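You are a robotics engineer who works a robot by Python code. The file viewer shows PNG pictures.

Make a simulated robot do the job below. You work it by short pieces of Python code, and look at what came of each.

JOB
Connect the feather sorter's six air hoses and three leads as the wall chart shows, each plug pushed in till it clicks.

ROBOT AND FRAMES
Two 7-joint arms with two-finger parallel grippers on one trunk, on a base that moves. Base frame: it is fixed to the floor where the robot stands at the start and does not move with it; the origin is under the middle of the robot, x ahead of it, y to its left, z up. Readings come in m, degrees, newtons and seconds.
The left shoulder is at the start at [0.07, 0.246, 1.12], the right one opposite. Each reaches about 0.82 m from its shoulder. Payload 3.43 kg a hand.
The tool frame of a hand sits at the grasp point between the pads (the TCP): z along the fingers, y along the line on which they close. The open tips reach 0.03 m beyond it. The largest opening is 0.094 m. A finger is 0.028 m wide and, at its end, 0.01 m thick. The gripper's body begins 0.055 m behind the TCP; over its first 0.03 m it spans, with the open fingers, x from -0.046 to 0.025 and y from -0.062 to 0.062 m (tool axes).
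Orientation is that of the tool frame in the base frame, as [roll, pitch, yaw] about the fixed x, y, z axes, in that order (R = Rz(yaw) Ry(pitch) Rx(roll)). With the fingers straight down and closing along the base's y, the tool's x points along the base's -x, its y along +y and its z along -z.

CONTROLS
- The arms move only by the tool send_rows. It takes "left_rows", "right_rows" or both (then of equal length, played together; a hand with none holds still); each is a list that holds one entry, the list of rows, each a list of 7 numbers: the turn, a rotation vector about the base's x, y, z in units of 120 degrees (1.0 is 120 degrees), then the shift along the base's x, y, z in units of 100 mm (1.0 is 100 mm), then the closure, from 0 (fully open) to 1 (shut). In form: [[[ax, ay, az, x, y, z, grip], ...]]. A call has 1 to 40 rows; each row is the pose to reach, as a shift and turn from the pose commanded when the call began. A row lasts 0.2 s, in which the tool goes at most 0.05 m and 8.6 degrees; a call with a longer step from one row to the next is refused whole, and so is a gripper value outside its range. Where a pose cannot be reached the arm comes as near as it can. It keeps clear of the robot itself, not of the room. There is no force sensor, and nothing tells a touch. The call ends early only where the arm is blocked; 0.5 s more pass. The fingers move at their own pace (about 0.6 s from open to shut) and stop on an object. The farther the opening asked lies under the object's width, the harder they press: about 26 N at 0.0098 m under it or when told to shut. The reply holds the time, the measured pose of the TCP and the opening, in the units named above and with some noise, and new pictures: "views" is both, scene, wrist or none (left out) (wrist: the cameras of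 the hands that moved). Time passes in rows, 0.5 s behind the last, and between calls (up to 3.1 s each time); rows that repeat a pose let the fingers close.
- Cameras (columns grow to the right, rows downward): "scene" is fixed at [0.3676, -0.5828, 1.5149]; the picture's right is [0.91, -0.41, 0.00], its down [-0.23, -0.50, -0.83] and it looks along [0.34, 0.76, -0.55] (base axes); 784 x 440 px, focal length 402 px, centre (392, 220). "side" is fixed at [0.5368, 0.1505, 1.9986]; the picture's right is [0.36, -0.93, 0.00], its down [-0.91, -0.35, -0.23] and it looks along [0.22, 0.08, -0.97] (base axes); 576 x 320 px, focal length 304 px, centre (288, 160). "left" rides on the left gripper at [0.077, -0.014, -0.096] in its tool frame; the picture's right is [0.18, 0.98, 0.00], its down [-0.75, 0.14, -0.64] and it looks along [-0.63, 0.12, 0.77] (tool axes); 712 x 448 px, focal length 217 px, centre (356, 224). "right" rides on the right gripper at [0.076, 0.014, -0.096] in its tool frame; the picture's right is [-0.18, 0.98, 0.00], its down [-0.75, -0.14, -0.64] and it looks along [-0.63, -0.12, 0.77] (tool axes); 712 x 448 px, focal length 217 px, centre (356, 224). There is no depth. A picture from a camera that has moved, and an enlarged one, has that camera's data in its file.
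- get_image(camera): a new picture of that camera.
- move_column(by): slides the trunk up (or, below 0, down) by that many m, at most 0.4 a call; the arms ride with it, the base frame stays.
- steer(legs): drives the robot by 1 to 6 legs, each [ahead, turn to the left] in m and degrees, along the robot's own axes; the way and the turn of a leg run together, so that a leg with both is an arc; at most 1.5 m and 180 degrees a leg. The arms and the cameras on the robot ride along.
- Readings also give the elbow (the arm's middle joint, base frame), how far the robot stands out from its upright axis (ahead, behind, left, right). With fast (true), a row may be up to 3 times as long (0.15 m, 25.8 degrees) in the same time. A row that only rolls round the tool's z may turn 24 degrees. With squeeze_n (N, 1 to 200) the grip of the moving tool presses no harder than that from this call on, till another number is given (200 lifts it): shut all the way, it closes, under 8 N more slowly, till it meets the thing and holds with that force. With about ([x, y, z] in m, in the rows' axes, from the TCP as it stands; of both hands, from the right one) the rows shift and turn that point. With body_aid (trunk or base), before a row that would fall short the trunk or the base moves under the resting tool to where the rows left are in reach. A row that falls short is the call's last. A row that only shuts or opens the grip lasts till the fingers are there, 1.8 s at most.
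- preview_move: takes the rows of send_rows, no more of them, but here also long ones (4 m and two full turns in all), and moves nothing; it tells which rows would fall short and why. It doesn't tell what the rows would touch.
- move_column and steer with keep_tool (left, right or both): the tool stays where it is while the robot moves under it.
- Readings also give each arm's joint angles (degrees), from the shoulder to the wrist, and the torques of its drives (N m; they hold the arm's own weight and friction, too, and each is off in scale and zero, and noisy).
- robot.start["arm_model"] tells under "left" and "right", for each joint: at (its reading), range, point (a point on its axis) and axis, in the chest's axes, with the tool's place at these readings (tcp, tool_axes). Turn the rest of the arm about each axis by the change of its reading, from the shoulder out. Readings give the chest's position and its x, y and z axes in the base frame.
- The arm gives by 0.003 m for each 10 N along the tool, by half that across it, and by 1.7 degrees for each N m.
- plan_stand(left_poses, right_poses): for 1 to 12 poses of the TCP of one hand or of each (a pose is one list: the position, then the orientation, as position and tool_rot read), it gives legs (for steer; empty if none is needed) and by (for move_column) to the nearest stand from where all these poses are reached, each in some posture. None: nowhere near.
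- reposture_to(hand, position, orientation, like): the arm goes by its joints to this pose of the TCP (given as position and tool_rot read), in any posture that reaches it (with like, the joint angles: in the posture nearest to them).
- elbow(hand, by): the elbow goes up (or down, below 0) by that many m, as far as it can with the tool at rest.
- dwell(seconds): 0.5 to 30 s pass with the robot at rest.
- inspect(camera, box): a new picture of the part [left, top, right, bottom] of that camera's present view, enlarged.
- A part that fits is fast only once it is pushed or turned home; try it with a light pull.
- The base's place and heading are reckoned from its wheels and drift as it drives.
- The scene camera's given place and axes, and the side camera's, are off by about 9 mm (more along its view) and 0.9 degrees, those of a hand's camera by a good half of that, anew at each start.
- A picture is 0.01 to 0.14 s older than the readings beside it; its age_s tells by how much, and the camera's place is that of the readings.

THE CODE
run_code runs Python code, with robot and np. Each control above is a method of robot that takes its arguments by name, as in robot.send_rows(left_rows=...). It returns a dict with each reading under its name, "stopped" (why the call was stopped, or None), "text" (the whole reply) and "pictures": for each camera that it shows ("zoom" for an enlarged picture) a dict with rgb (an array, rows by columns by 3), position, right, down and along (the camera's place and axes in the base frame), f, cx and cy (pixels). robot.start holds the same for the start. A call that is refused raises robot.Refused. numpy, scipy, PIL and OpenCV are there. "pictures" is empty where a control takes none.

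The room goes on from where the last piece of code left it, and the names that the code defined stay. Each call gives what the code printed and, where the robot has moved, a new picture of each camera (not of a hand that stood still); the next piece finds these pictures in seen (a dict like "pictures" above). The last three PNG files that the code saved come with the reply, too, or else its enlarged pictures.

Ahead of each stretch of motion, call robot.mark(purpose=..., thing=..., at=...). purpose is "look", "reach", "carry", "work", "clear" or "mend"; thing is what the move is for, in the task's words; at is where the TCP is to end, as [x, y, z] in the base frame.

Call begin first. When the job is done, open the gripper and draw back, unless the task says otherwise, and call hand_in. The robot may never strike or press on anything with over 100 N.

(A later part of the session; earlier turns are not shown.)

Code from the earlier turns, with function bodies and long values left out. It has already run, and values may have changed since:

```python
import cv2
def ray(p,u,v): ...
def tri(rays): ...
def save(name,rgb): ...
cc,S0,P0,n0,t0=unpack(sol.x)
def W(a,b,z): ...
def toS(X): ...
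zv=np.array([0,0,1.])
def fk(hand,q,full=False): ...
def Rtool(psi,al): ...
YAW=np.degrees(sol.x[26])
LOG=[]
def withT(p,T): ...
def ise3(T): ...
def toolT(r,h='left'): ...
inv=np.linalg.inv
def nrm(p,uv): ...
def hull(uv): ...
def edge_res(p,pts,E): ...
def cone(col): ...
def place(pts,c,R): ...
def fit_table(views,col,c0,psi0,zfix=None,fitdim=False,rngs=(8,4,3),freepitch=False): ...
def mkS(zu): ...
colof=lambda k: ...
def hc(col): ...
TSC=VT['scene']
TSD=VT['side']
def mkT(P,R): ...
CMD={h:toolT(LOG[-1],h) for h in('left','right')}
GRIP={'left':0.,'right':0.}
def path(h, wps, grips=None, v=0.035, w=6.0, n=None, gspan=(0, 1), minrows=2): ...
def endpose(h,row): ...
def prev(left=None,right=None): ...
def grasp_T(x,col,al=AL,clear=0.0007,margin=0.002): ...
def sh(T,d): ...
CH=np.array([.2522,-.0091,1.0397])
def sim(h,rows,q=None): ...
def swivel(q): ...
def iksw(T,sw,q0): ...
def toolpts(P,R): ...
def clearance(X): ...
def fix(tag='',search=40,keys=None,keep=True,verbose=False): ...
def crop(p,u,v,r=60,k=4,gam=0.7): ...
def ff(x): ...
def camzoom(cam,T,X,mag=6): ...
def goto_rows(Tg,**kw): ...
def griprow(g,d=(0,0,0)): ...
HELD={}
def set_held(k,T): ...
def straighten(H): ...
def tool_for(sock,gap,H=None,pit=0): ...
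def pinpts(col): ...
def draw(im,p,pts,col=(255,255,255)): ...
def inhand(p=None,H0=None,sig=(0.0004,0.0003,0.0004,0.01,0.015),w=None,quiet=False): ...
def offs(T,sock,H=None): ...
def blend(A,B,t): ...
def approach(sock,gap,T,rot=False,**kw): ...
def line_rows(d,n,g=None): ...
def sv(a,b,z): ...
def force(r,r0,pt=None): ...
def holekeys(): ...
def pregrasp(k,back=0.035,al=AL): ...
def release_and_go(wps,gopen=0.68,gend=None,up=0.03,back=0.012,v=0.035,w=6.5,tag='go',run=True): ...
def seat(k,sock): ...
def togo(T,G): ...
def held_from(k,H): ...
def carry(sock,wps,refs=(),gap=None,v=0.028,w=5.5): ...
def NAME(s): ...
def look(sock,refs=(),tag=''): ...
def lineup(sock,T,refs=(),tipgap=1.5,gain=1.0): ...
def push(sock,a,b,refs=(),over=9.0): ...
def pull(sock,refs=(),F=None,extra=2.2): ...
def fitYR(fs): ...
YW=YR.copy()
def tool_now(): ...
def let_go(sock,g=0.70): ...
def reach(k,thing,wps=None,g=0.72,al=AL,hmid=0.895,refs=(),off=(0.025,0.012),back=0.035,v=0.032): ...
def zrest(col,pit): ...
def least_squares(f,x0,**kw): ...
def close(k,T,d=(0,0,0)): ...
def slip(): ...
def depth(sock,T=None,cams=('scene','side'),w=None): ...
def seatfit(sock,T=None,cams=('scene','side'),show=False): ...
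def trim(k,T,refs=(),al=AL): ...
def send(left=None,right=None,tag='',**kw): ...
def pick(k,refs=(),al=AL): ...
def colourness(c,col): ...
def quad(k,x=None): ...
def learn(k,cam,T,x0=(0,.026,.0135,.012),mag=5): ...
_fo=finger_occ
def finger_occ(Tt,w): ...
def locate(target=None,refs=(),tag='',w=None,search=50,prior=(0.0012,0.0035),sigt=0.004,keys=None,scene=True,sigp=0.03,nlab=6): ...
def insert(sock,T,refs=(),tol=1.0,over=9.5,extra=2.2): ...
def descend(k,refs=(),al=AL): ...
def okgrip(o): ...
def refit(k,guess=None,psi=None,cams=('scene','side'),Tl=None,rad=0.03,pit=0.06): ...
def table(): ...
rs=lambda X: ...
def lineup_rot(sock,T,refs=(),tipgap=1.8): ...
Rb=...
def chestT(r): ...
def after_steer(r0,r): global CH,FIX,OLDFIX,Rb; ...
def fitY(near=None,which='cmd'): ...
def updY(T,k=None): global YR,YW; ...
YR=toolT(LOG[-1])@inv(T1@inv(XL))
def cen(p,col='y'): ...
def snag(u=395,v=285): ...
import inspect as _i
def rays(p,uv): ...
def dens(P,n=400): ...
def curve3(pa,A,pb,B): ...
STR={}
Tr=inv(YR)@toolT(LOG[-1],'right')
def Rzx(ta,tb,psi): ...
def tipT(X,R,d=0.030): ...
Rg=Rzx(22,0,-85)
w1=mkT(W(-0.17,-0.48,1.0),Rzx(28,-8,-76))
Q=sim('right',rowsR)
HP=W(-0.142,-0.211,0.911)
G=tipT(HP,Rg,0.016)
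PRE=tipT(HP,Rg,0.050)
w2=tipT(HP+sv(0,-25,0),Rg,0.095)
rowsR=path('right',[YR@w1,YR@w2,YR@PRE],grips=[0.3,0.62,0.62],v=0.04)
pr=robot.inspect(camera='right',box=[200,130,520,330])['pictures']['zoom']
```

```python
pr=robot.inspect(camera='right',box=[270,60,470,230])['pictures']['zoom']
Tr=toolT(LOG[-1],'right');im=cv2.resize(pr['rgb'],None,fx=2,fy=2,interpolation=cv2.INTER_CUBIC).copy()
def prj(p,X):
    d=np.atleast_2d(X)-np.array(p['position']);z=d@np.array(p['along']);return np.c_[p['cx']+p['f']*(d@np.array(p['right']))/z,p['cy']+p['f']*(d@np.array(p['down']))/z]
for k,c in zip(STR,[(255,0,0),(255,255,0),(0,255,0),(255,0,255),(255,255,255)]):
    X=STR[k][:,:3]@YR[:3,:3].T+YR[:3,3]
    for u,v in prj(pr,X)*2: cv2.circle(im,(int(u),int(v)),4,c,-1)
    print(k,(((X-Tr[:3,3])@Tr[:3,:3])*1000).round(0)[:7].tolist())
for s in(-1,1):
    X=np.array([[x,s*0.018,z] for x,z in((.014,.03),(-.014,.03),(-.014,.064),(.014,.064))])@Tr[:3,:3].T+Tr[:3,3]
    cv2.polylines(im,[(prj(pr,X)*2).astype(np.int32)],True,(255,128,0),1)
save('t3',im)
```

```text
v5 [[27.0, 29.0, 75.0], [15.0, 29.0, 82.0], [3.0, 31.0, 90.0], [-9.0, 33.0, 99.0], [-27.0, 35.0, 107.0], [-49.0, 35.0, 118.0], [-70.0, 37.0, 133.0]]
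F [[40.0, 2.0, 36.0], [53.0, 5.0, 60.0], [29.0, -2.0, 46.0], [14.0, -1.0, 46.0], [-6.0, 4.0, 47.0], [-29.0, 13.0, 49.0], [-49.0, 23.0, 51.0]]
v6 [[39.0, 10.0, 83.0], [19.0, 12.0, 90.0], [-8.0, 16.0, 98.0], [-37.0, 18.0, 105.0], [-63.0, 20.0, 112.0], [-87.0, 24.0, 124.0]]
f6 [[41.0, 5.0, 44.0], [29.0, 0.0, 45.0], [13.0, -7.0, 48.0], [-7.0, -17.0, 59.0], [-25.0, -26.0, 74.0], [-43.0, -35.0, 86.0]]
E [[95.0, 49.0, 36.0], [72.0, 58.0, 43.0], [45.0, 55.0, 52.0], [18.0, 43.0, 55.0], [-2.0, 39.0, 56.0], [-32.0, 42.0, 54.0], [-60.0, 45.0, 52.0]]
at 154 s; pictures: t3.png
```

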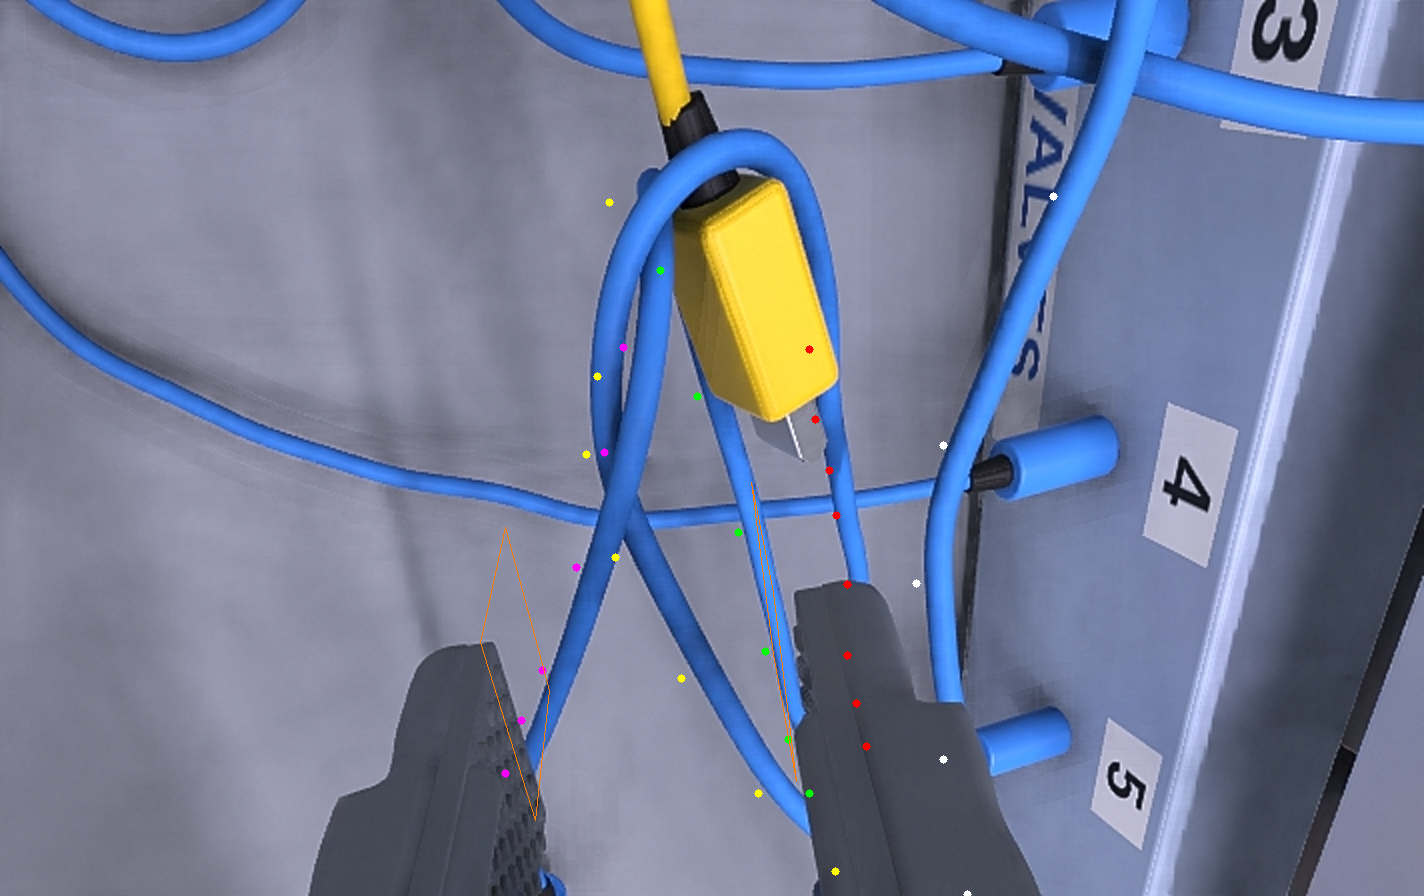

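```python
C=CMD['right'].copy();C[:3,3]+=C[:3,2]*0.034-C[:3,1]*0.001
rows=path('right',[C],grips=0.52,gspan=(0,0.3),n=3)
last=rows[-1].copy();last[6]=1.0
r=send(right=np.vstack([rows,last]),tag='pinch hoses')
pr=robot.inspect(camera='right',box=[230,60,490,260])['pictures']['zoom'];save('t3',cv2.resize(pr['rgb'],None,fx=2,fy=2,interpolation=cv2.INTER_CUBIC))
snag()
```

```text
>> pinch hoses t 156.0 stopped None err [ 1.7  0.3 -0.3] [ 0.1 -0.   0.1] w 0.0043 q [107, 32, 82, 115, 50, 103, -36] elbow b 0.32
at 156 s; pictures: scene, right, side, t3.png, t1.png, t2.png
```

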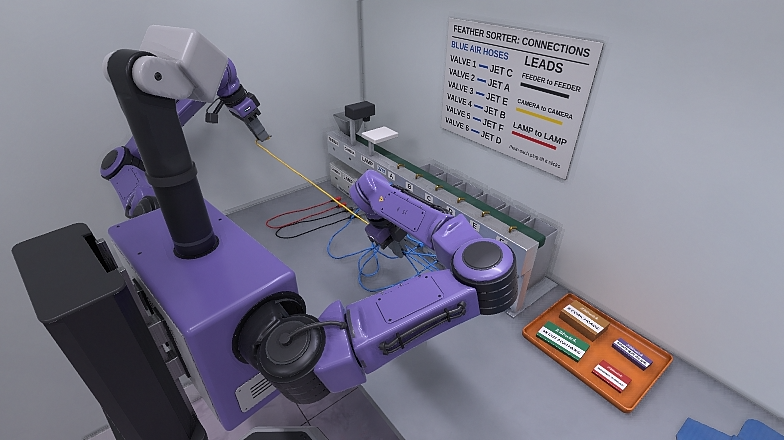

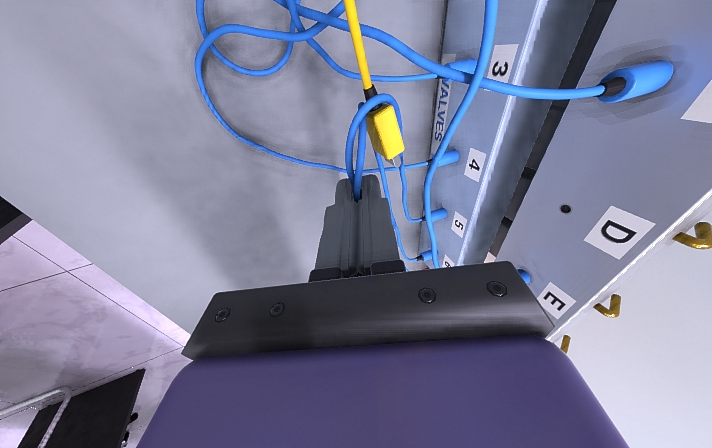

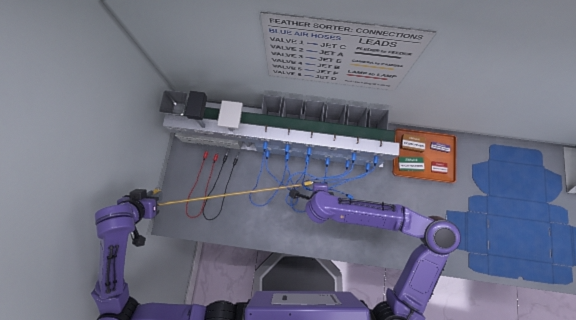

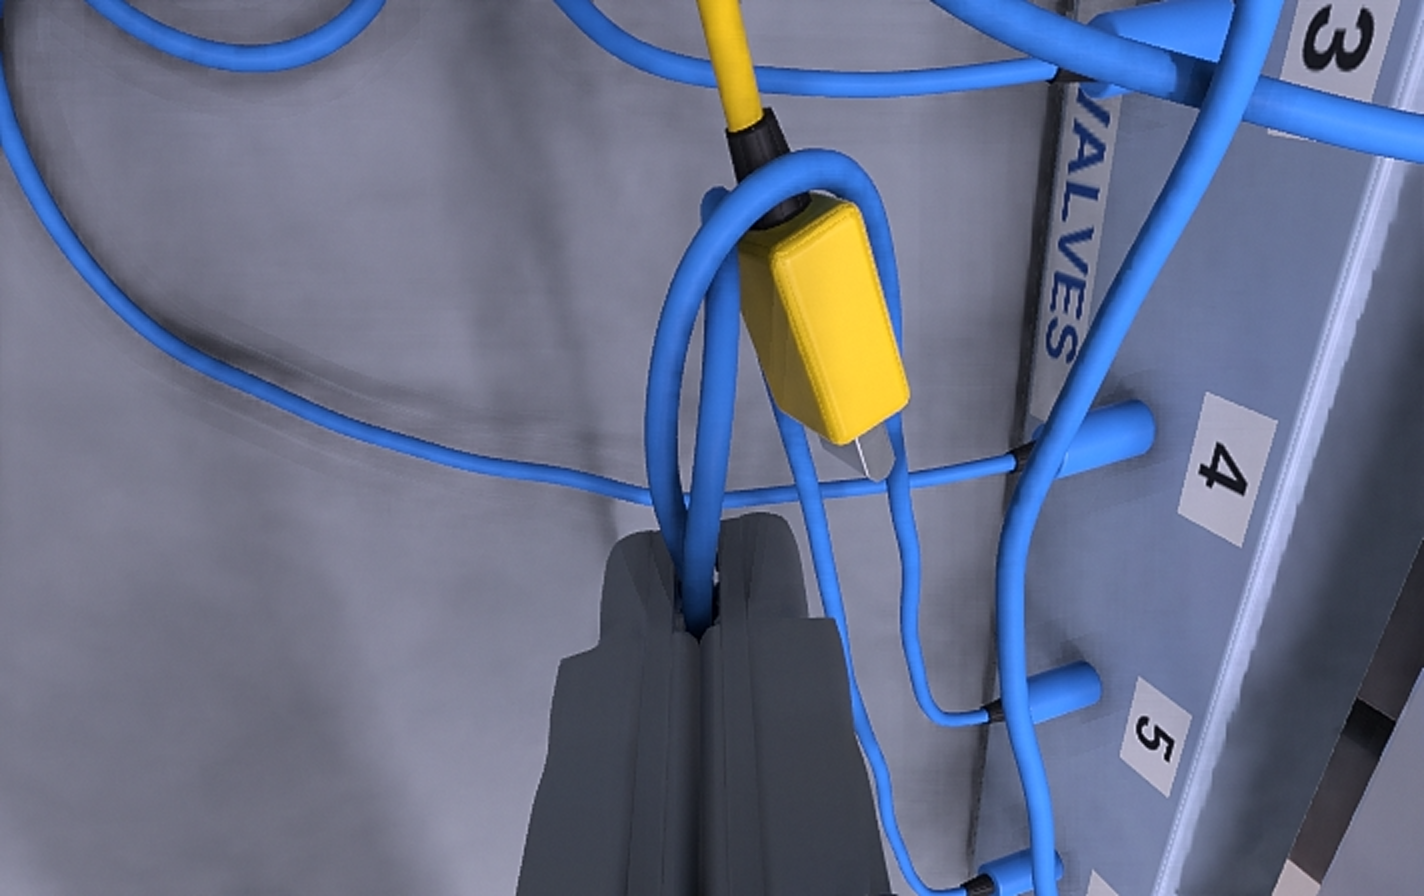

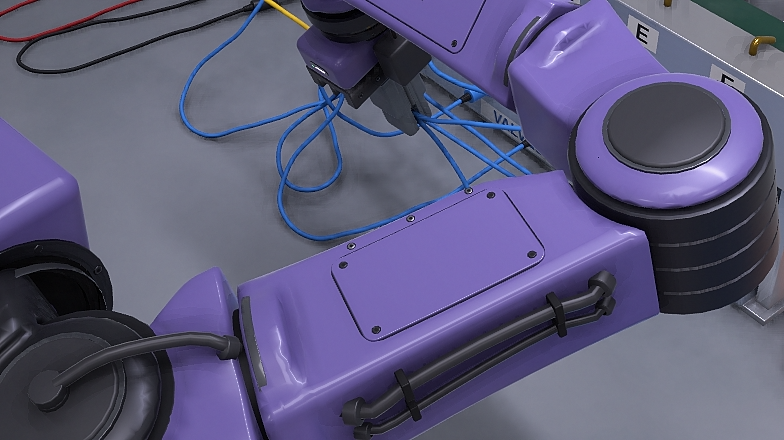

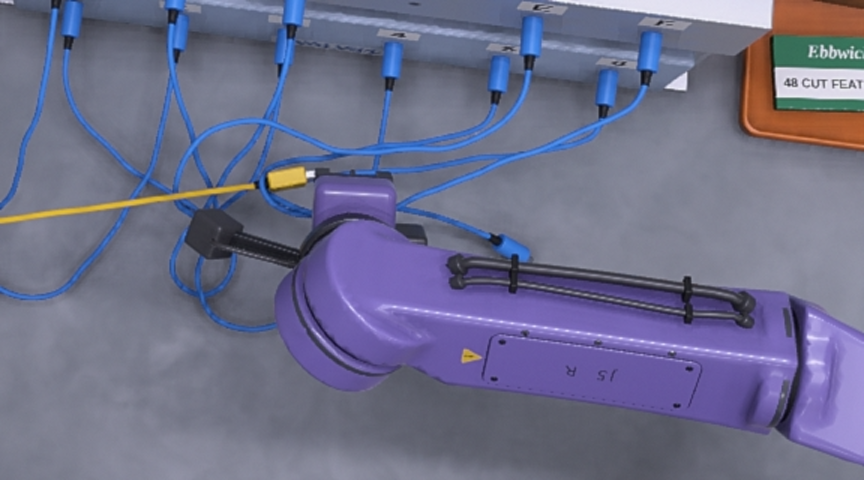

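```python
Tl=inv(YW)@CMD['left'];print(toS(Tl[:3,3]))
CL=CMD['left'].copy();CL[:3,3]+=sv(0,-15,-120)
CR=CMD['right'].copy();CR[:3,3]+=sv(-6,-32,112)
rl=path('left',[CL],n=8);rr=path('right',[CR],n=8)
print(robot.preview_move(left_rows=[rl.tolist()],right_rows=[rr.tolist()])['text'])
Q=sim('left',rl);print(Q[[0,3,-1]].round(0))
for q_ in Q[[0,3,-1]]:
    P_,R_,pts,axs=fk('left',q_[:7],True);print([toS(Rb@x+CH).round(2).tolist() for x in (pts[3],pts[5],P_)])
print(sim('right',rr)[-1].round(0), toS(LOG[-1]['left_elbow']))
```

```text
[-0.2586  0.2978  1.0909]
every row is in reach
[[ 149.   93.   69.  109.  -39. -129.   61.    0.]
 [ 142.   99.   70.  116.  -48. -121.   57.    0.]
 [ 135.  104.   67.  122.  -58. -110.   51.    0.]]
[[-0.59, 0.32, 1.05], [-0.33, 0.29, 1.25], [-0.25, 0.29, 1.08]]
[[-0.61, 0.32, 1.02], [-0.33, 0.28, 1.2], [-0.25, 0.28, 1.02]]
[[-0.63, 0.31, 1.0], [-0.33, 0.27, 1.14], [-0.25, 0.28, 0.96]]
[122.  37.  86. 113.  61. 111. -48.   0.] [-0.5963  0.3207  1.0543]
at 156 s; pictures: scene, side
```

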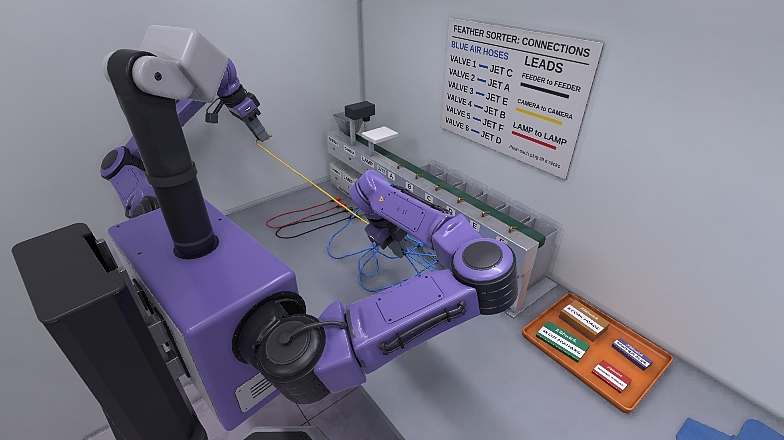

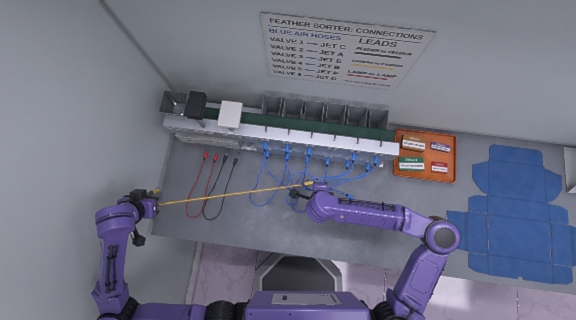

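```python
robot.mark(purpose='mend',thing='air hoses 5 and 6, lifted off the yellow plug',at=[float(x) for x in CR[:3,3]])
r0=LOG[-1];r=send(left=rl,right=rr,tag='lift hoses');print(force(r,r0))
pr=robot.inspect(camera='right',box=[230,20,490,260])['pictures']['zoom'];save('t3',cv2.resize(pr['rgb'],None,fx=2,fy=2,interpolation=cv2.INTER_CUBIC))
snag(395,255)
```

```text
>> lift hoses t 158.5 stopped None err [ 1.5 -1.  -0.7] [ 0.1  0.1 -0.2] w 0.0167 q [145, 105, 59, 122, -58, -114, 53] elbow b 0.31
(array([-1.1,  0.3, -0.2]), array([-2. ,  2.6,  1.5,  2.4, -1.2,  0.7, -0.4]))
at 160 s; pictures: scene, right, left, side, t3.png, t1.png, t2.png
```

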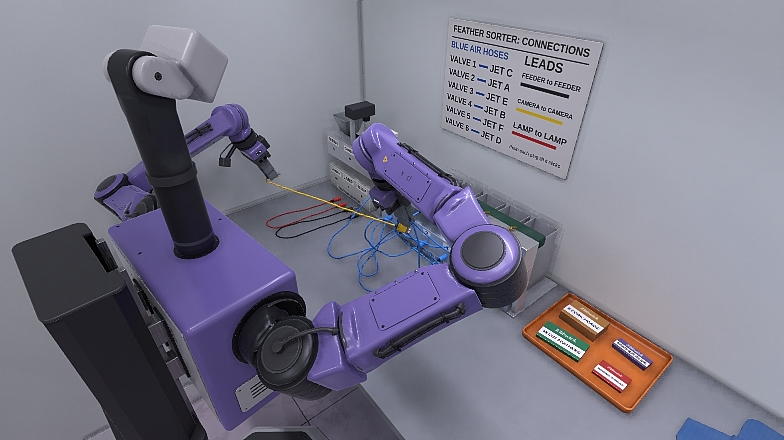

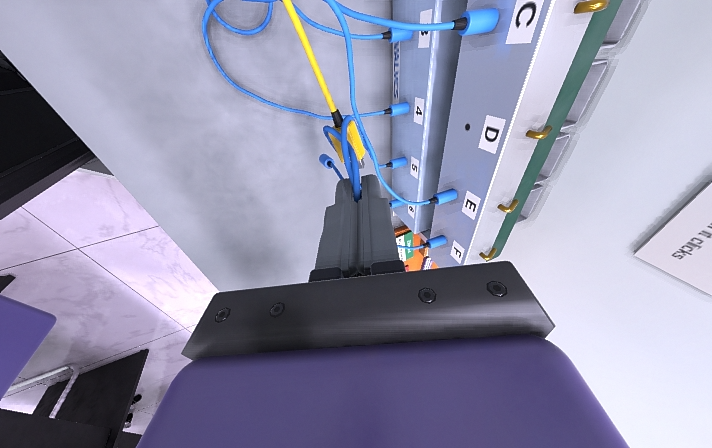

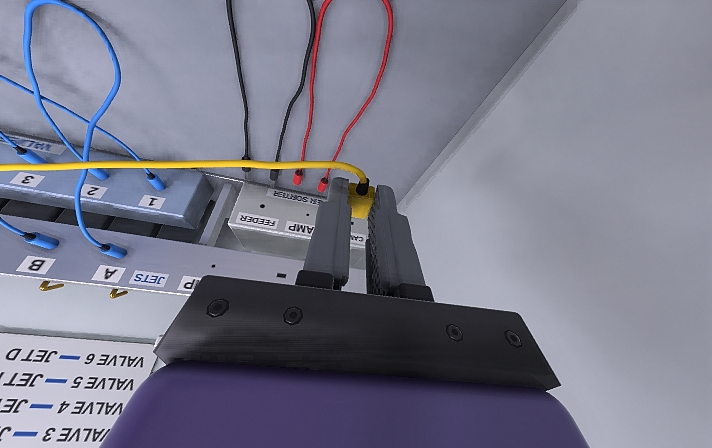

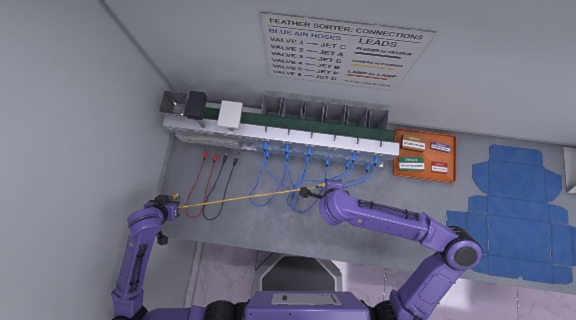

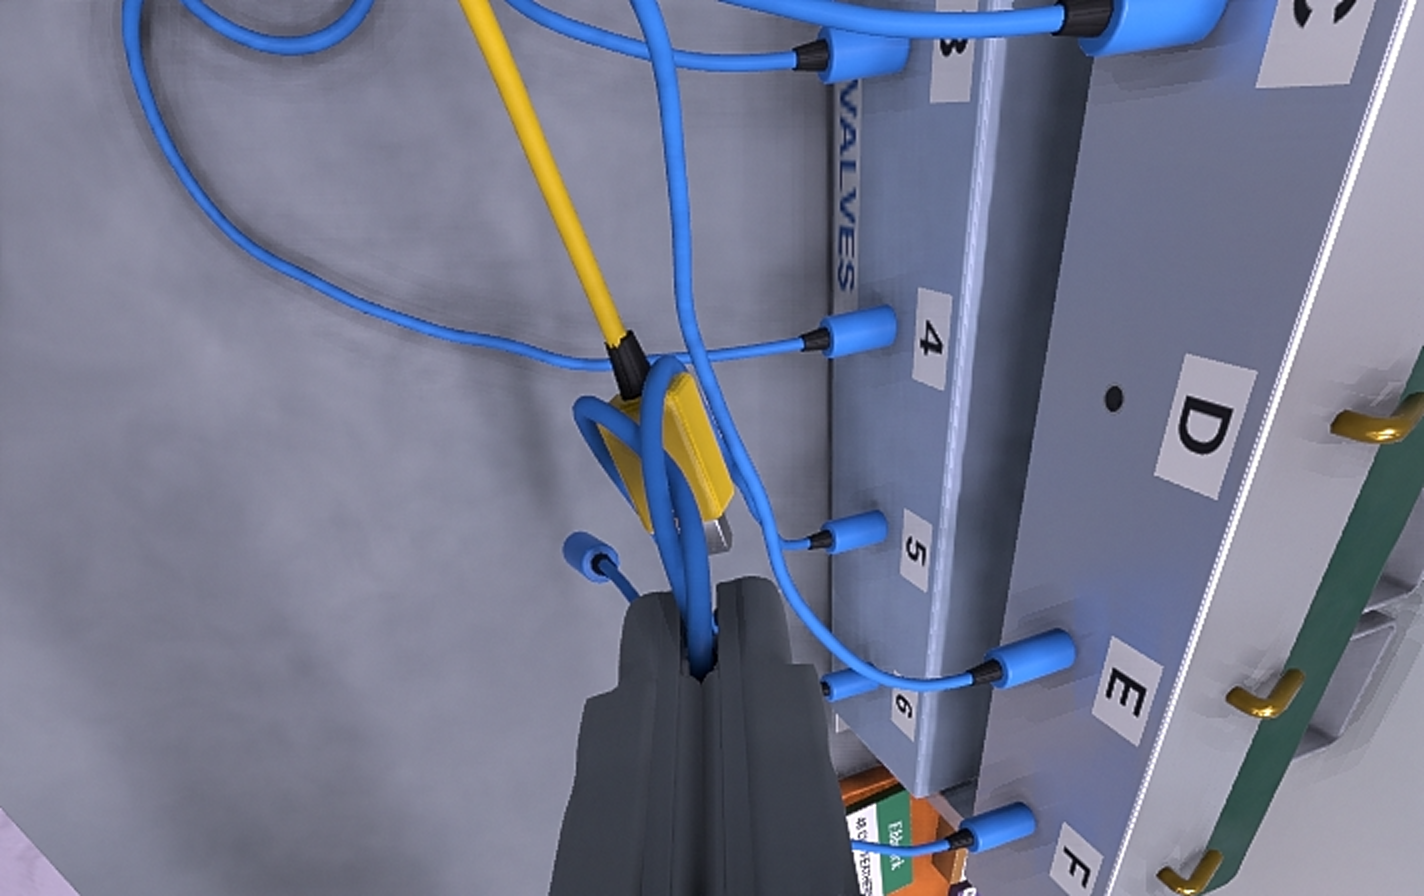

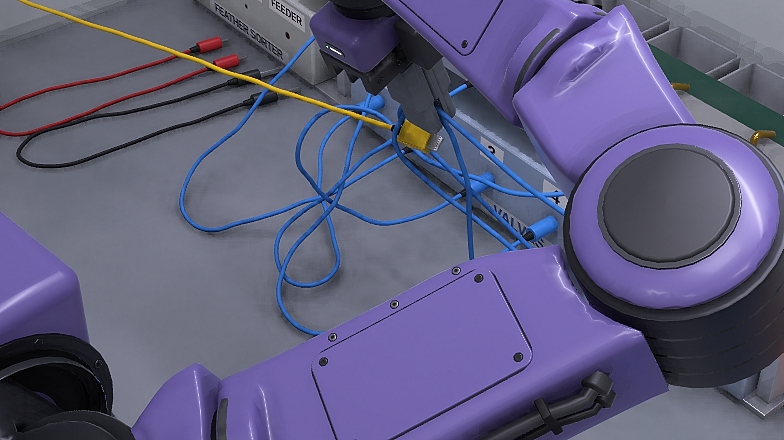

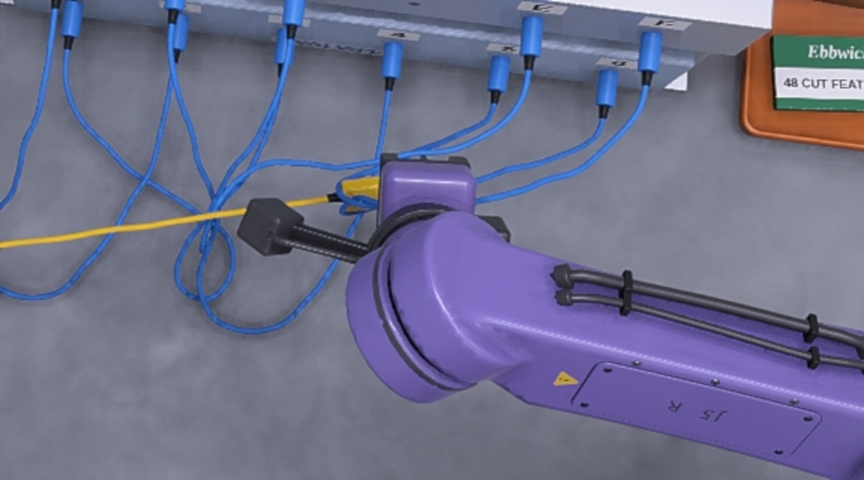

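```python
p=robot.inspect(camera='scene',box=[370,205,440,265])['pictures']['zoom'];save('t1',cv2.resize(p['rgb'],None,fx=2,fy=2,interpolation=cv2.INTER_CUBIC))
pr=robot.inspect(camera='right',box=[300,95,400,185])['pictures']['zoom'];save('t3',cv2.resize(pr['rgb'],None,fx=2,fy=2,interpolation=cv2.INTER_CUBIC))
q=robot.inspect(camera='side',box=[290,165,370,210])['pictures']['zoom'];save('t2',cv2.resize(q['rgb'],None,fx=2,fy=2,interpolation=cv2.INTER_CUBIC))
```

```text
at 164 s; pictures: t1.png, t3.png, t2.png
```

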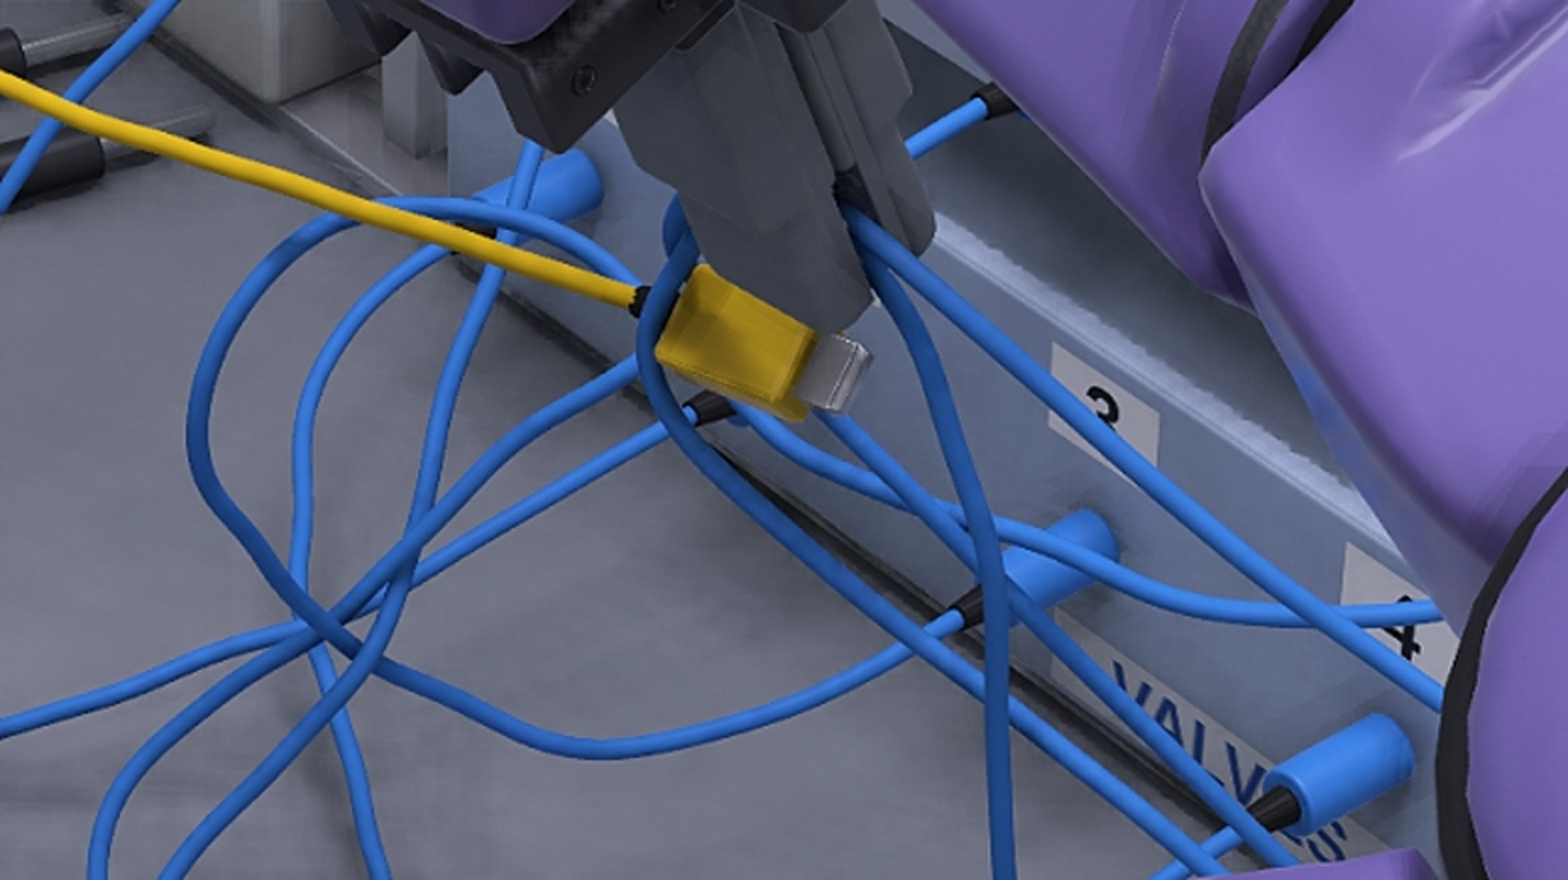

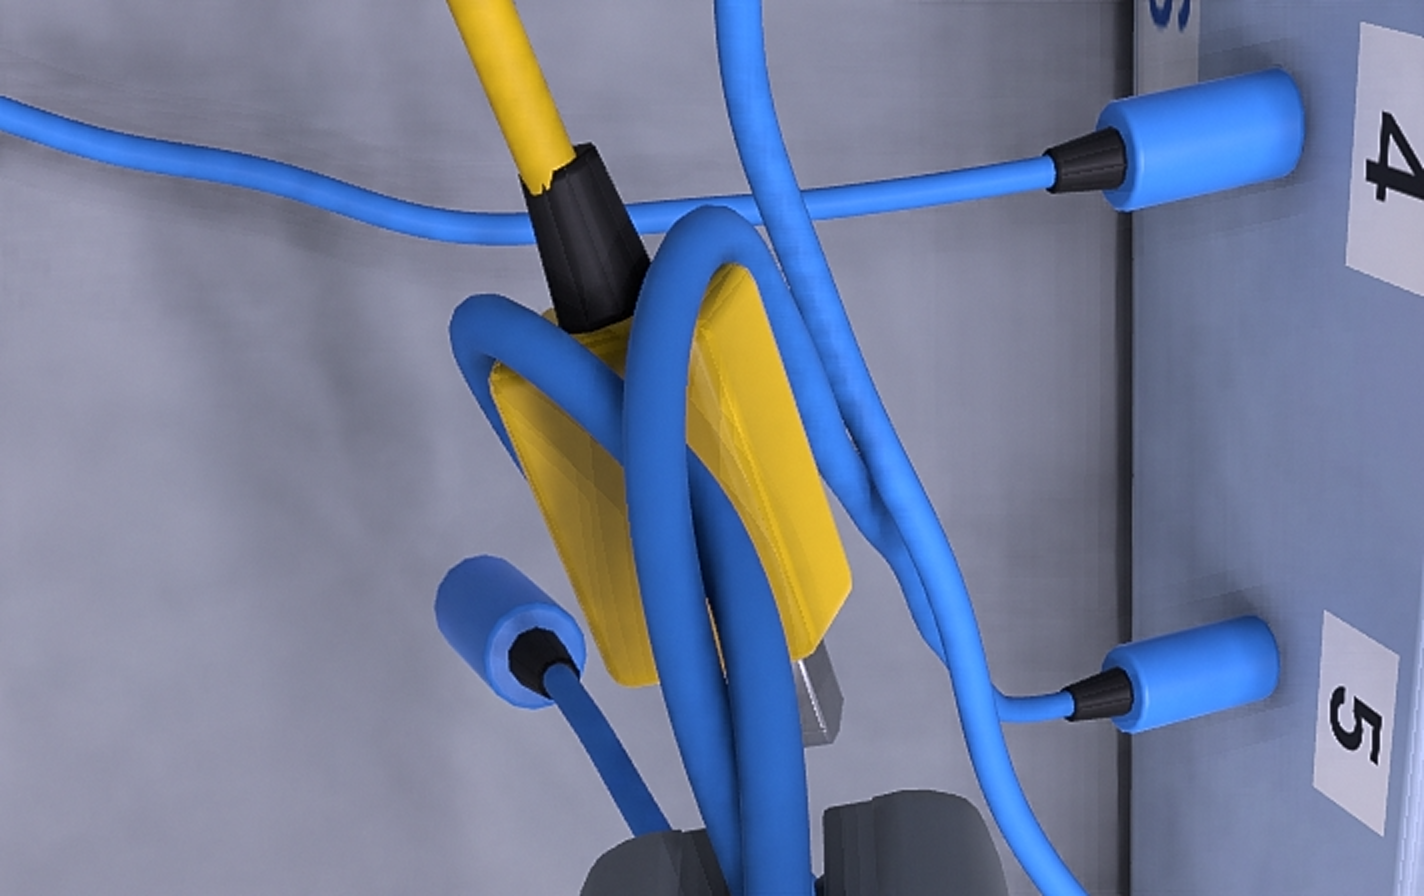

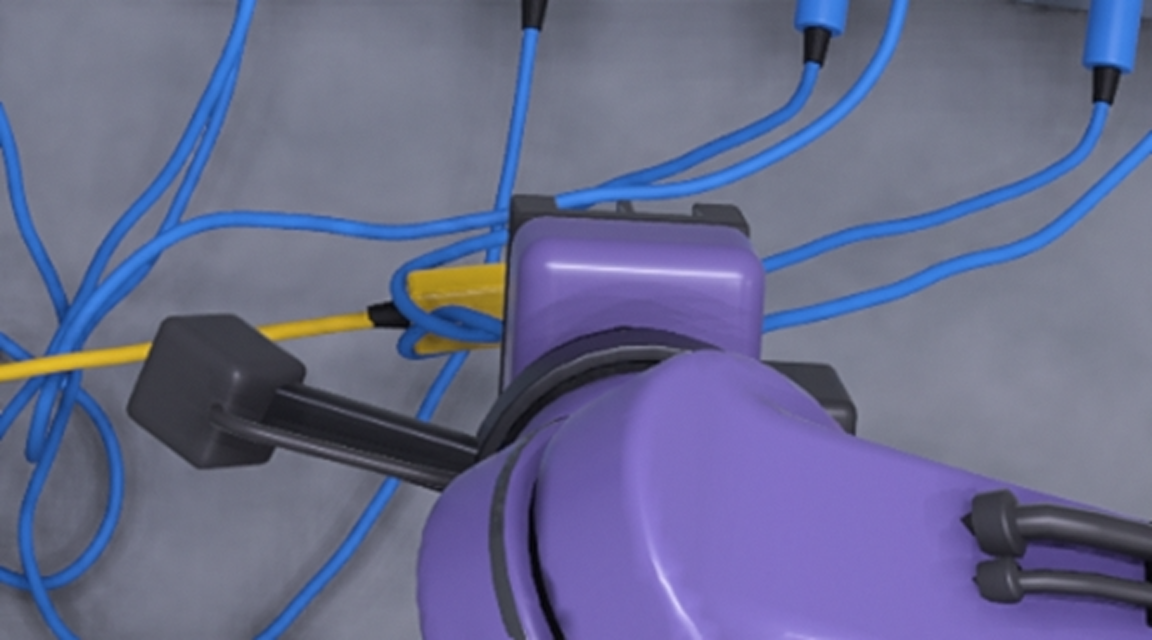

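```python
p=withT(p,TSC);q=withT(q,TSD)
X,e=tri([ray(p,660/2,312/2),ray(q,405/2,314/2)]);print('neck',toS(X),e)
Tr=inv(YR)@toolT(LOG[-1],'right');ge=(Tr@[0.014,0,0.012,1])[:3];print('grip edge',toS(ge))
v5=W(-0.040,-0.32,0.8367);Ft=W(-0.04,-0.40,0.9517);c5=X+sv(7,0,6)
print('5->corner',np.linalg.norm(c5-v5),'corner->grip',np.linalg.norm(ge-c5),'straight',np.linalg.norm(ge-v5),'F',np.linalg.norm((Tr@[-0.014,0,0.012,1])[:3]-Ft))
for d in ([0,-5,25],[0,-8,32],[0,-10,40]):
    print(d,np.linalg.norm(ge+sv(*d)-v5),np.linalg.norm((Tr@[-0.014,0,0.012,1])[:3]+sv(*d)-Ft))
Tl=tool_now();print('left tail',toS((Tl@HELD['T']@[-0.025,0,0,1])[:3]),np.linalg.norm((Tl@HELD['T']@[-0.025,0,0,1])[:3]-X))
```

```text
neck [-0.1431 -0.203   0.9767] [np.float64(0.0011596497946275695), np.float64(0.001159649794627333)]
grip edge [-0.1504 -0.2279  1.0245]
5->corner 0.21033245365118586 corner->grip 0.05073492280471654 straight 0.2365132026834013 F 0.19478996240386107
[0, -5, 25] 0.25506107766061004 0.20207157240467694
[0, -8, 32] 0.25994290028430894 0.20355974230896073
[0, -10, 40] 0.26611701467471566 0.20651859116745094
left tail [-0.2672  0.2821  0.9408] 0.5019684399363936
at 164 s; pictures: none, as the robot has not moved
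```

```python
CL=CMD['left'].copy();CL[:3,3]+=sv(-15,-45,-15)
CR=CMD['right'].copy();CR[:3,3]+=sv(0,-6,28)
rl=path('left',[CL],n=4);rr=path('right',[CR],n=4)
robot.mark(purpose='mend',thing='air hoses 5 and 6, lifted off the yellow plug',at=[float(x) for x in CR[:3,3]])
r0=LOG[-1];r=send(left=rl,right=rr,tag='lift hoses 2');print(force(r,r0))
pr=robot.inspect(camera='right',box=[230,20,490,260])['pictures']['zoom'];save('t3',cv2.resize(pr['rgb'],None,fx=2,fy=2,interpolation=cv2.INTER_CUBIC))
snag(395,255)
```

```text
>> lift hoses 2 t 165.9 stopped None err [-0.2 -0.   0.2] [ 0.3  0.2 -0.1] w 0.0167 q [141, 108, 60, 132, -60, -113, 60] elbow b 0.31
(array([ 0.4, -1.5, -1.8]), array([ 0.3,  2.5,  0.2, -0.1,  0. ,  0.5,  0.4]))
at 166 s; pictures: scene, right, left, side, t3.png, t1.png, t2.png
```

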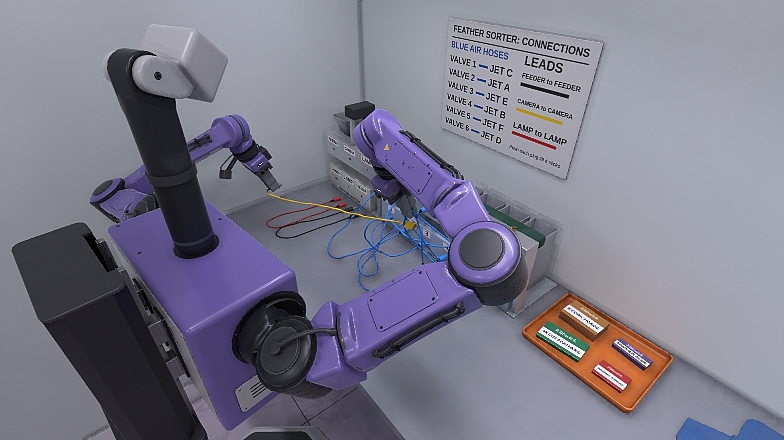

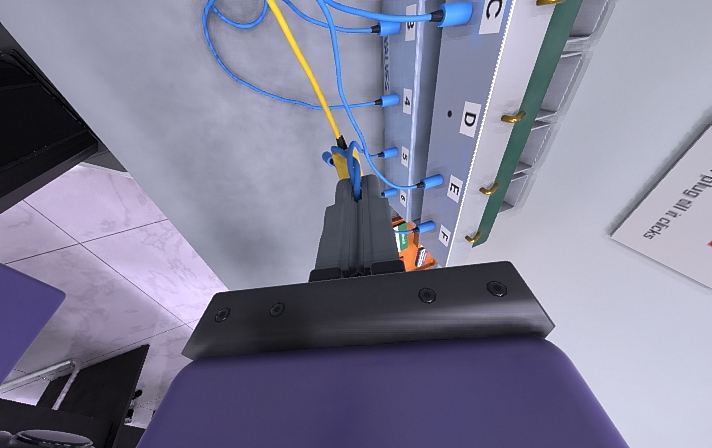

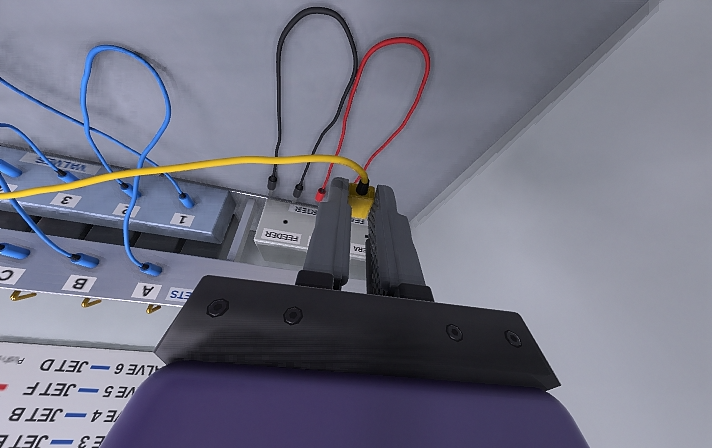

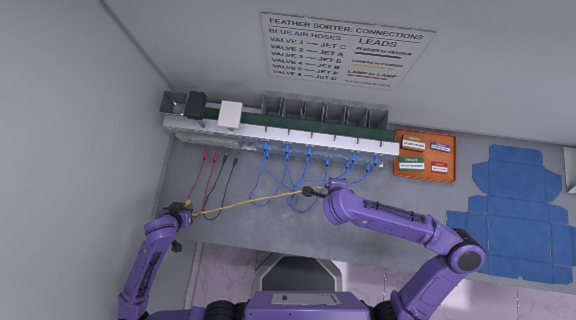

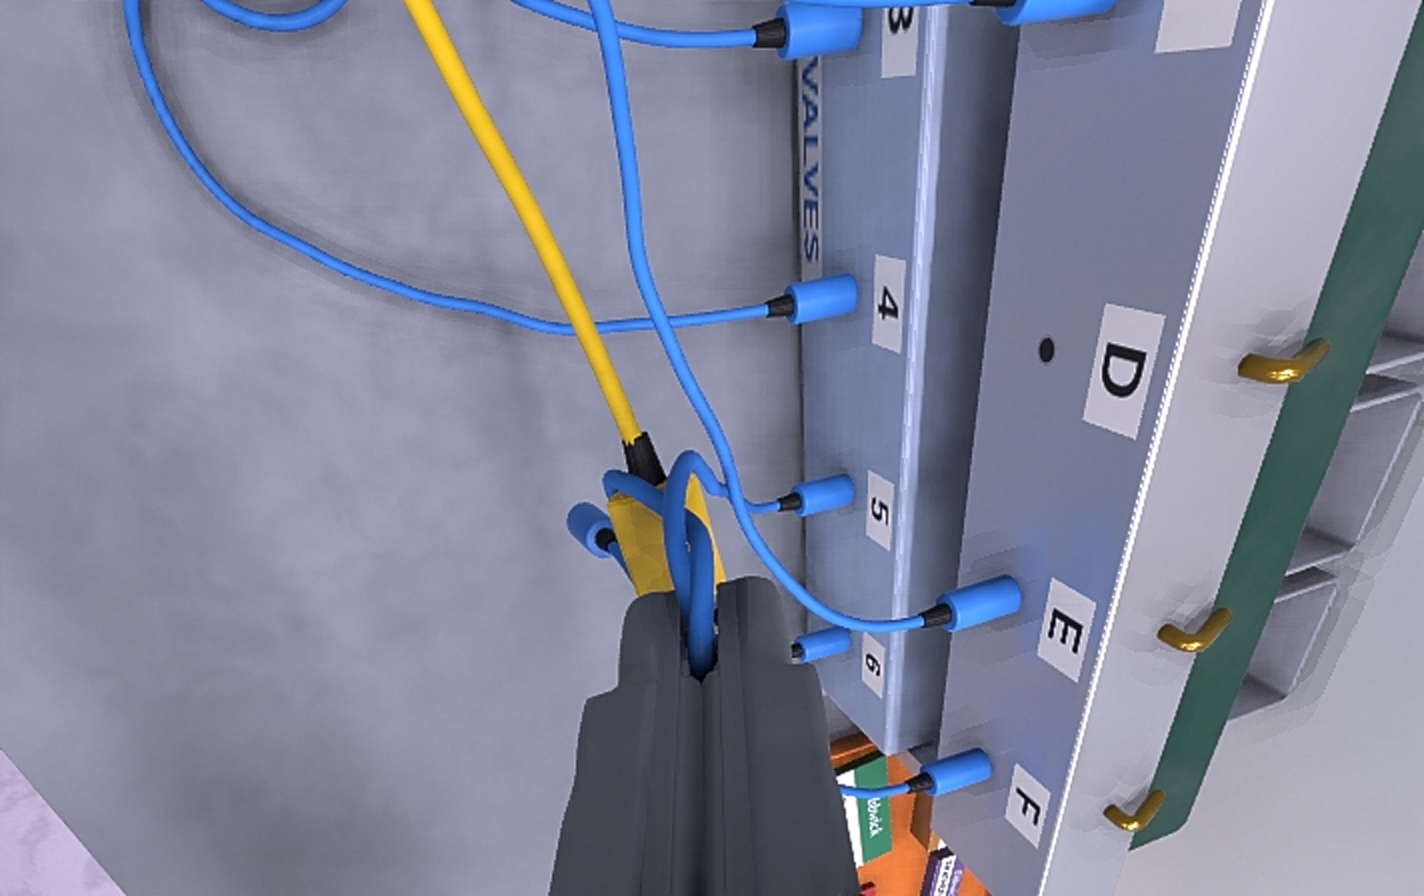

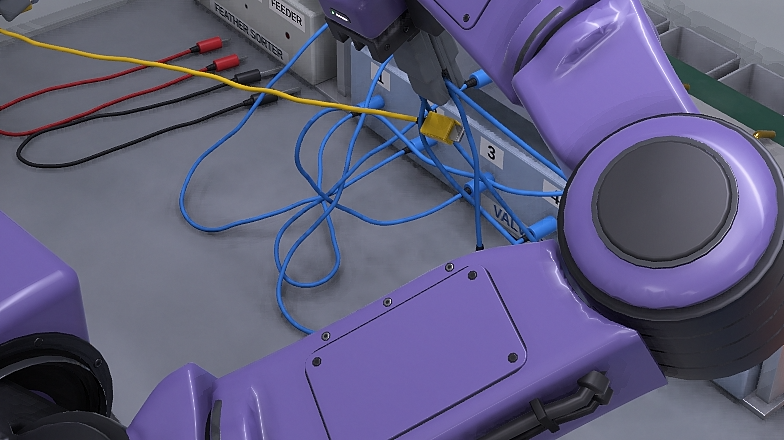

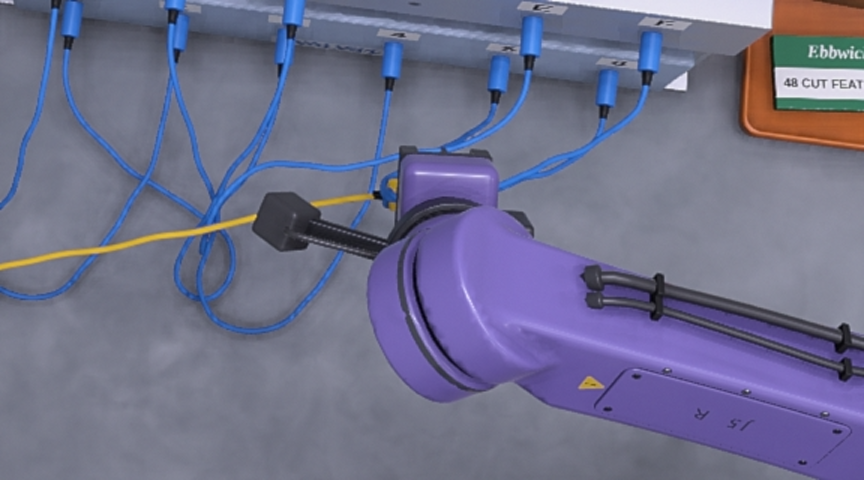

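```python
def snag2():
    pr=robot.inspect(camera='right',box=[270,70,440,230])['pictures']['zoom'];save('t3',cv2.resize(pr['rgb'],None,fx=1.5,fy=1.5,interpolation=cv2.INTER_CUBIC))
    p=robot.inspect(camera='scene',box=[340,195,470,290])['pictures']['zoom'];save('t1',cv2.resize(p['rgb'],None,fx=1.5,fy=1.5,interpolation=cv2.INTER_CUBIC))
C=CMD['left'].copy();C[:3,3]+=sv(-12,32,-8)
robot.mark(purpose='mend',thing='yellow lead, drawn out from between the hoses',at=[float(x) for x in C[:3,3]])
r0=LOG[-1];r=send(path('left',[C],n=3),tag='light pull');print(force(r,r0));snag2()
```

```text
>> light pull t 167.4 stopped None err [ 1.3 -2.9  1.8] [-0.1 -0.2 -0.2] w 0.0167 q [141, 113, 62, 129, -60, -115, 54] elbow b 0.3
(array([-1.5,  6.6, -0.7]), array([-1.2, -2.8,  0. ,  0.9, -0.5, -0.6, -1.6]))
at 168 s; pictures: scene, left, side, t3.png, t1.png
```

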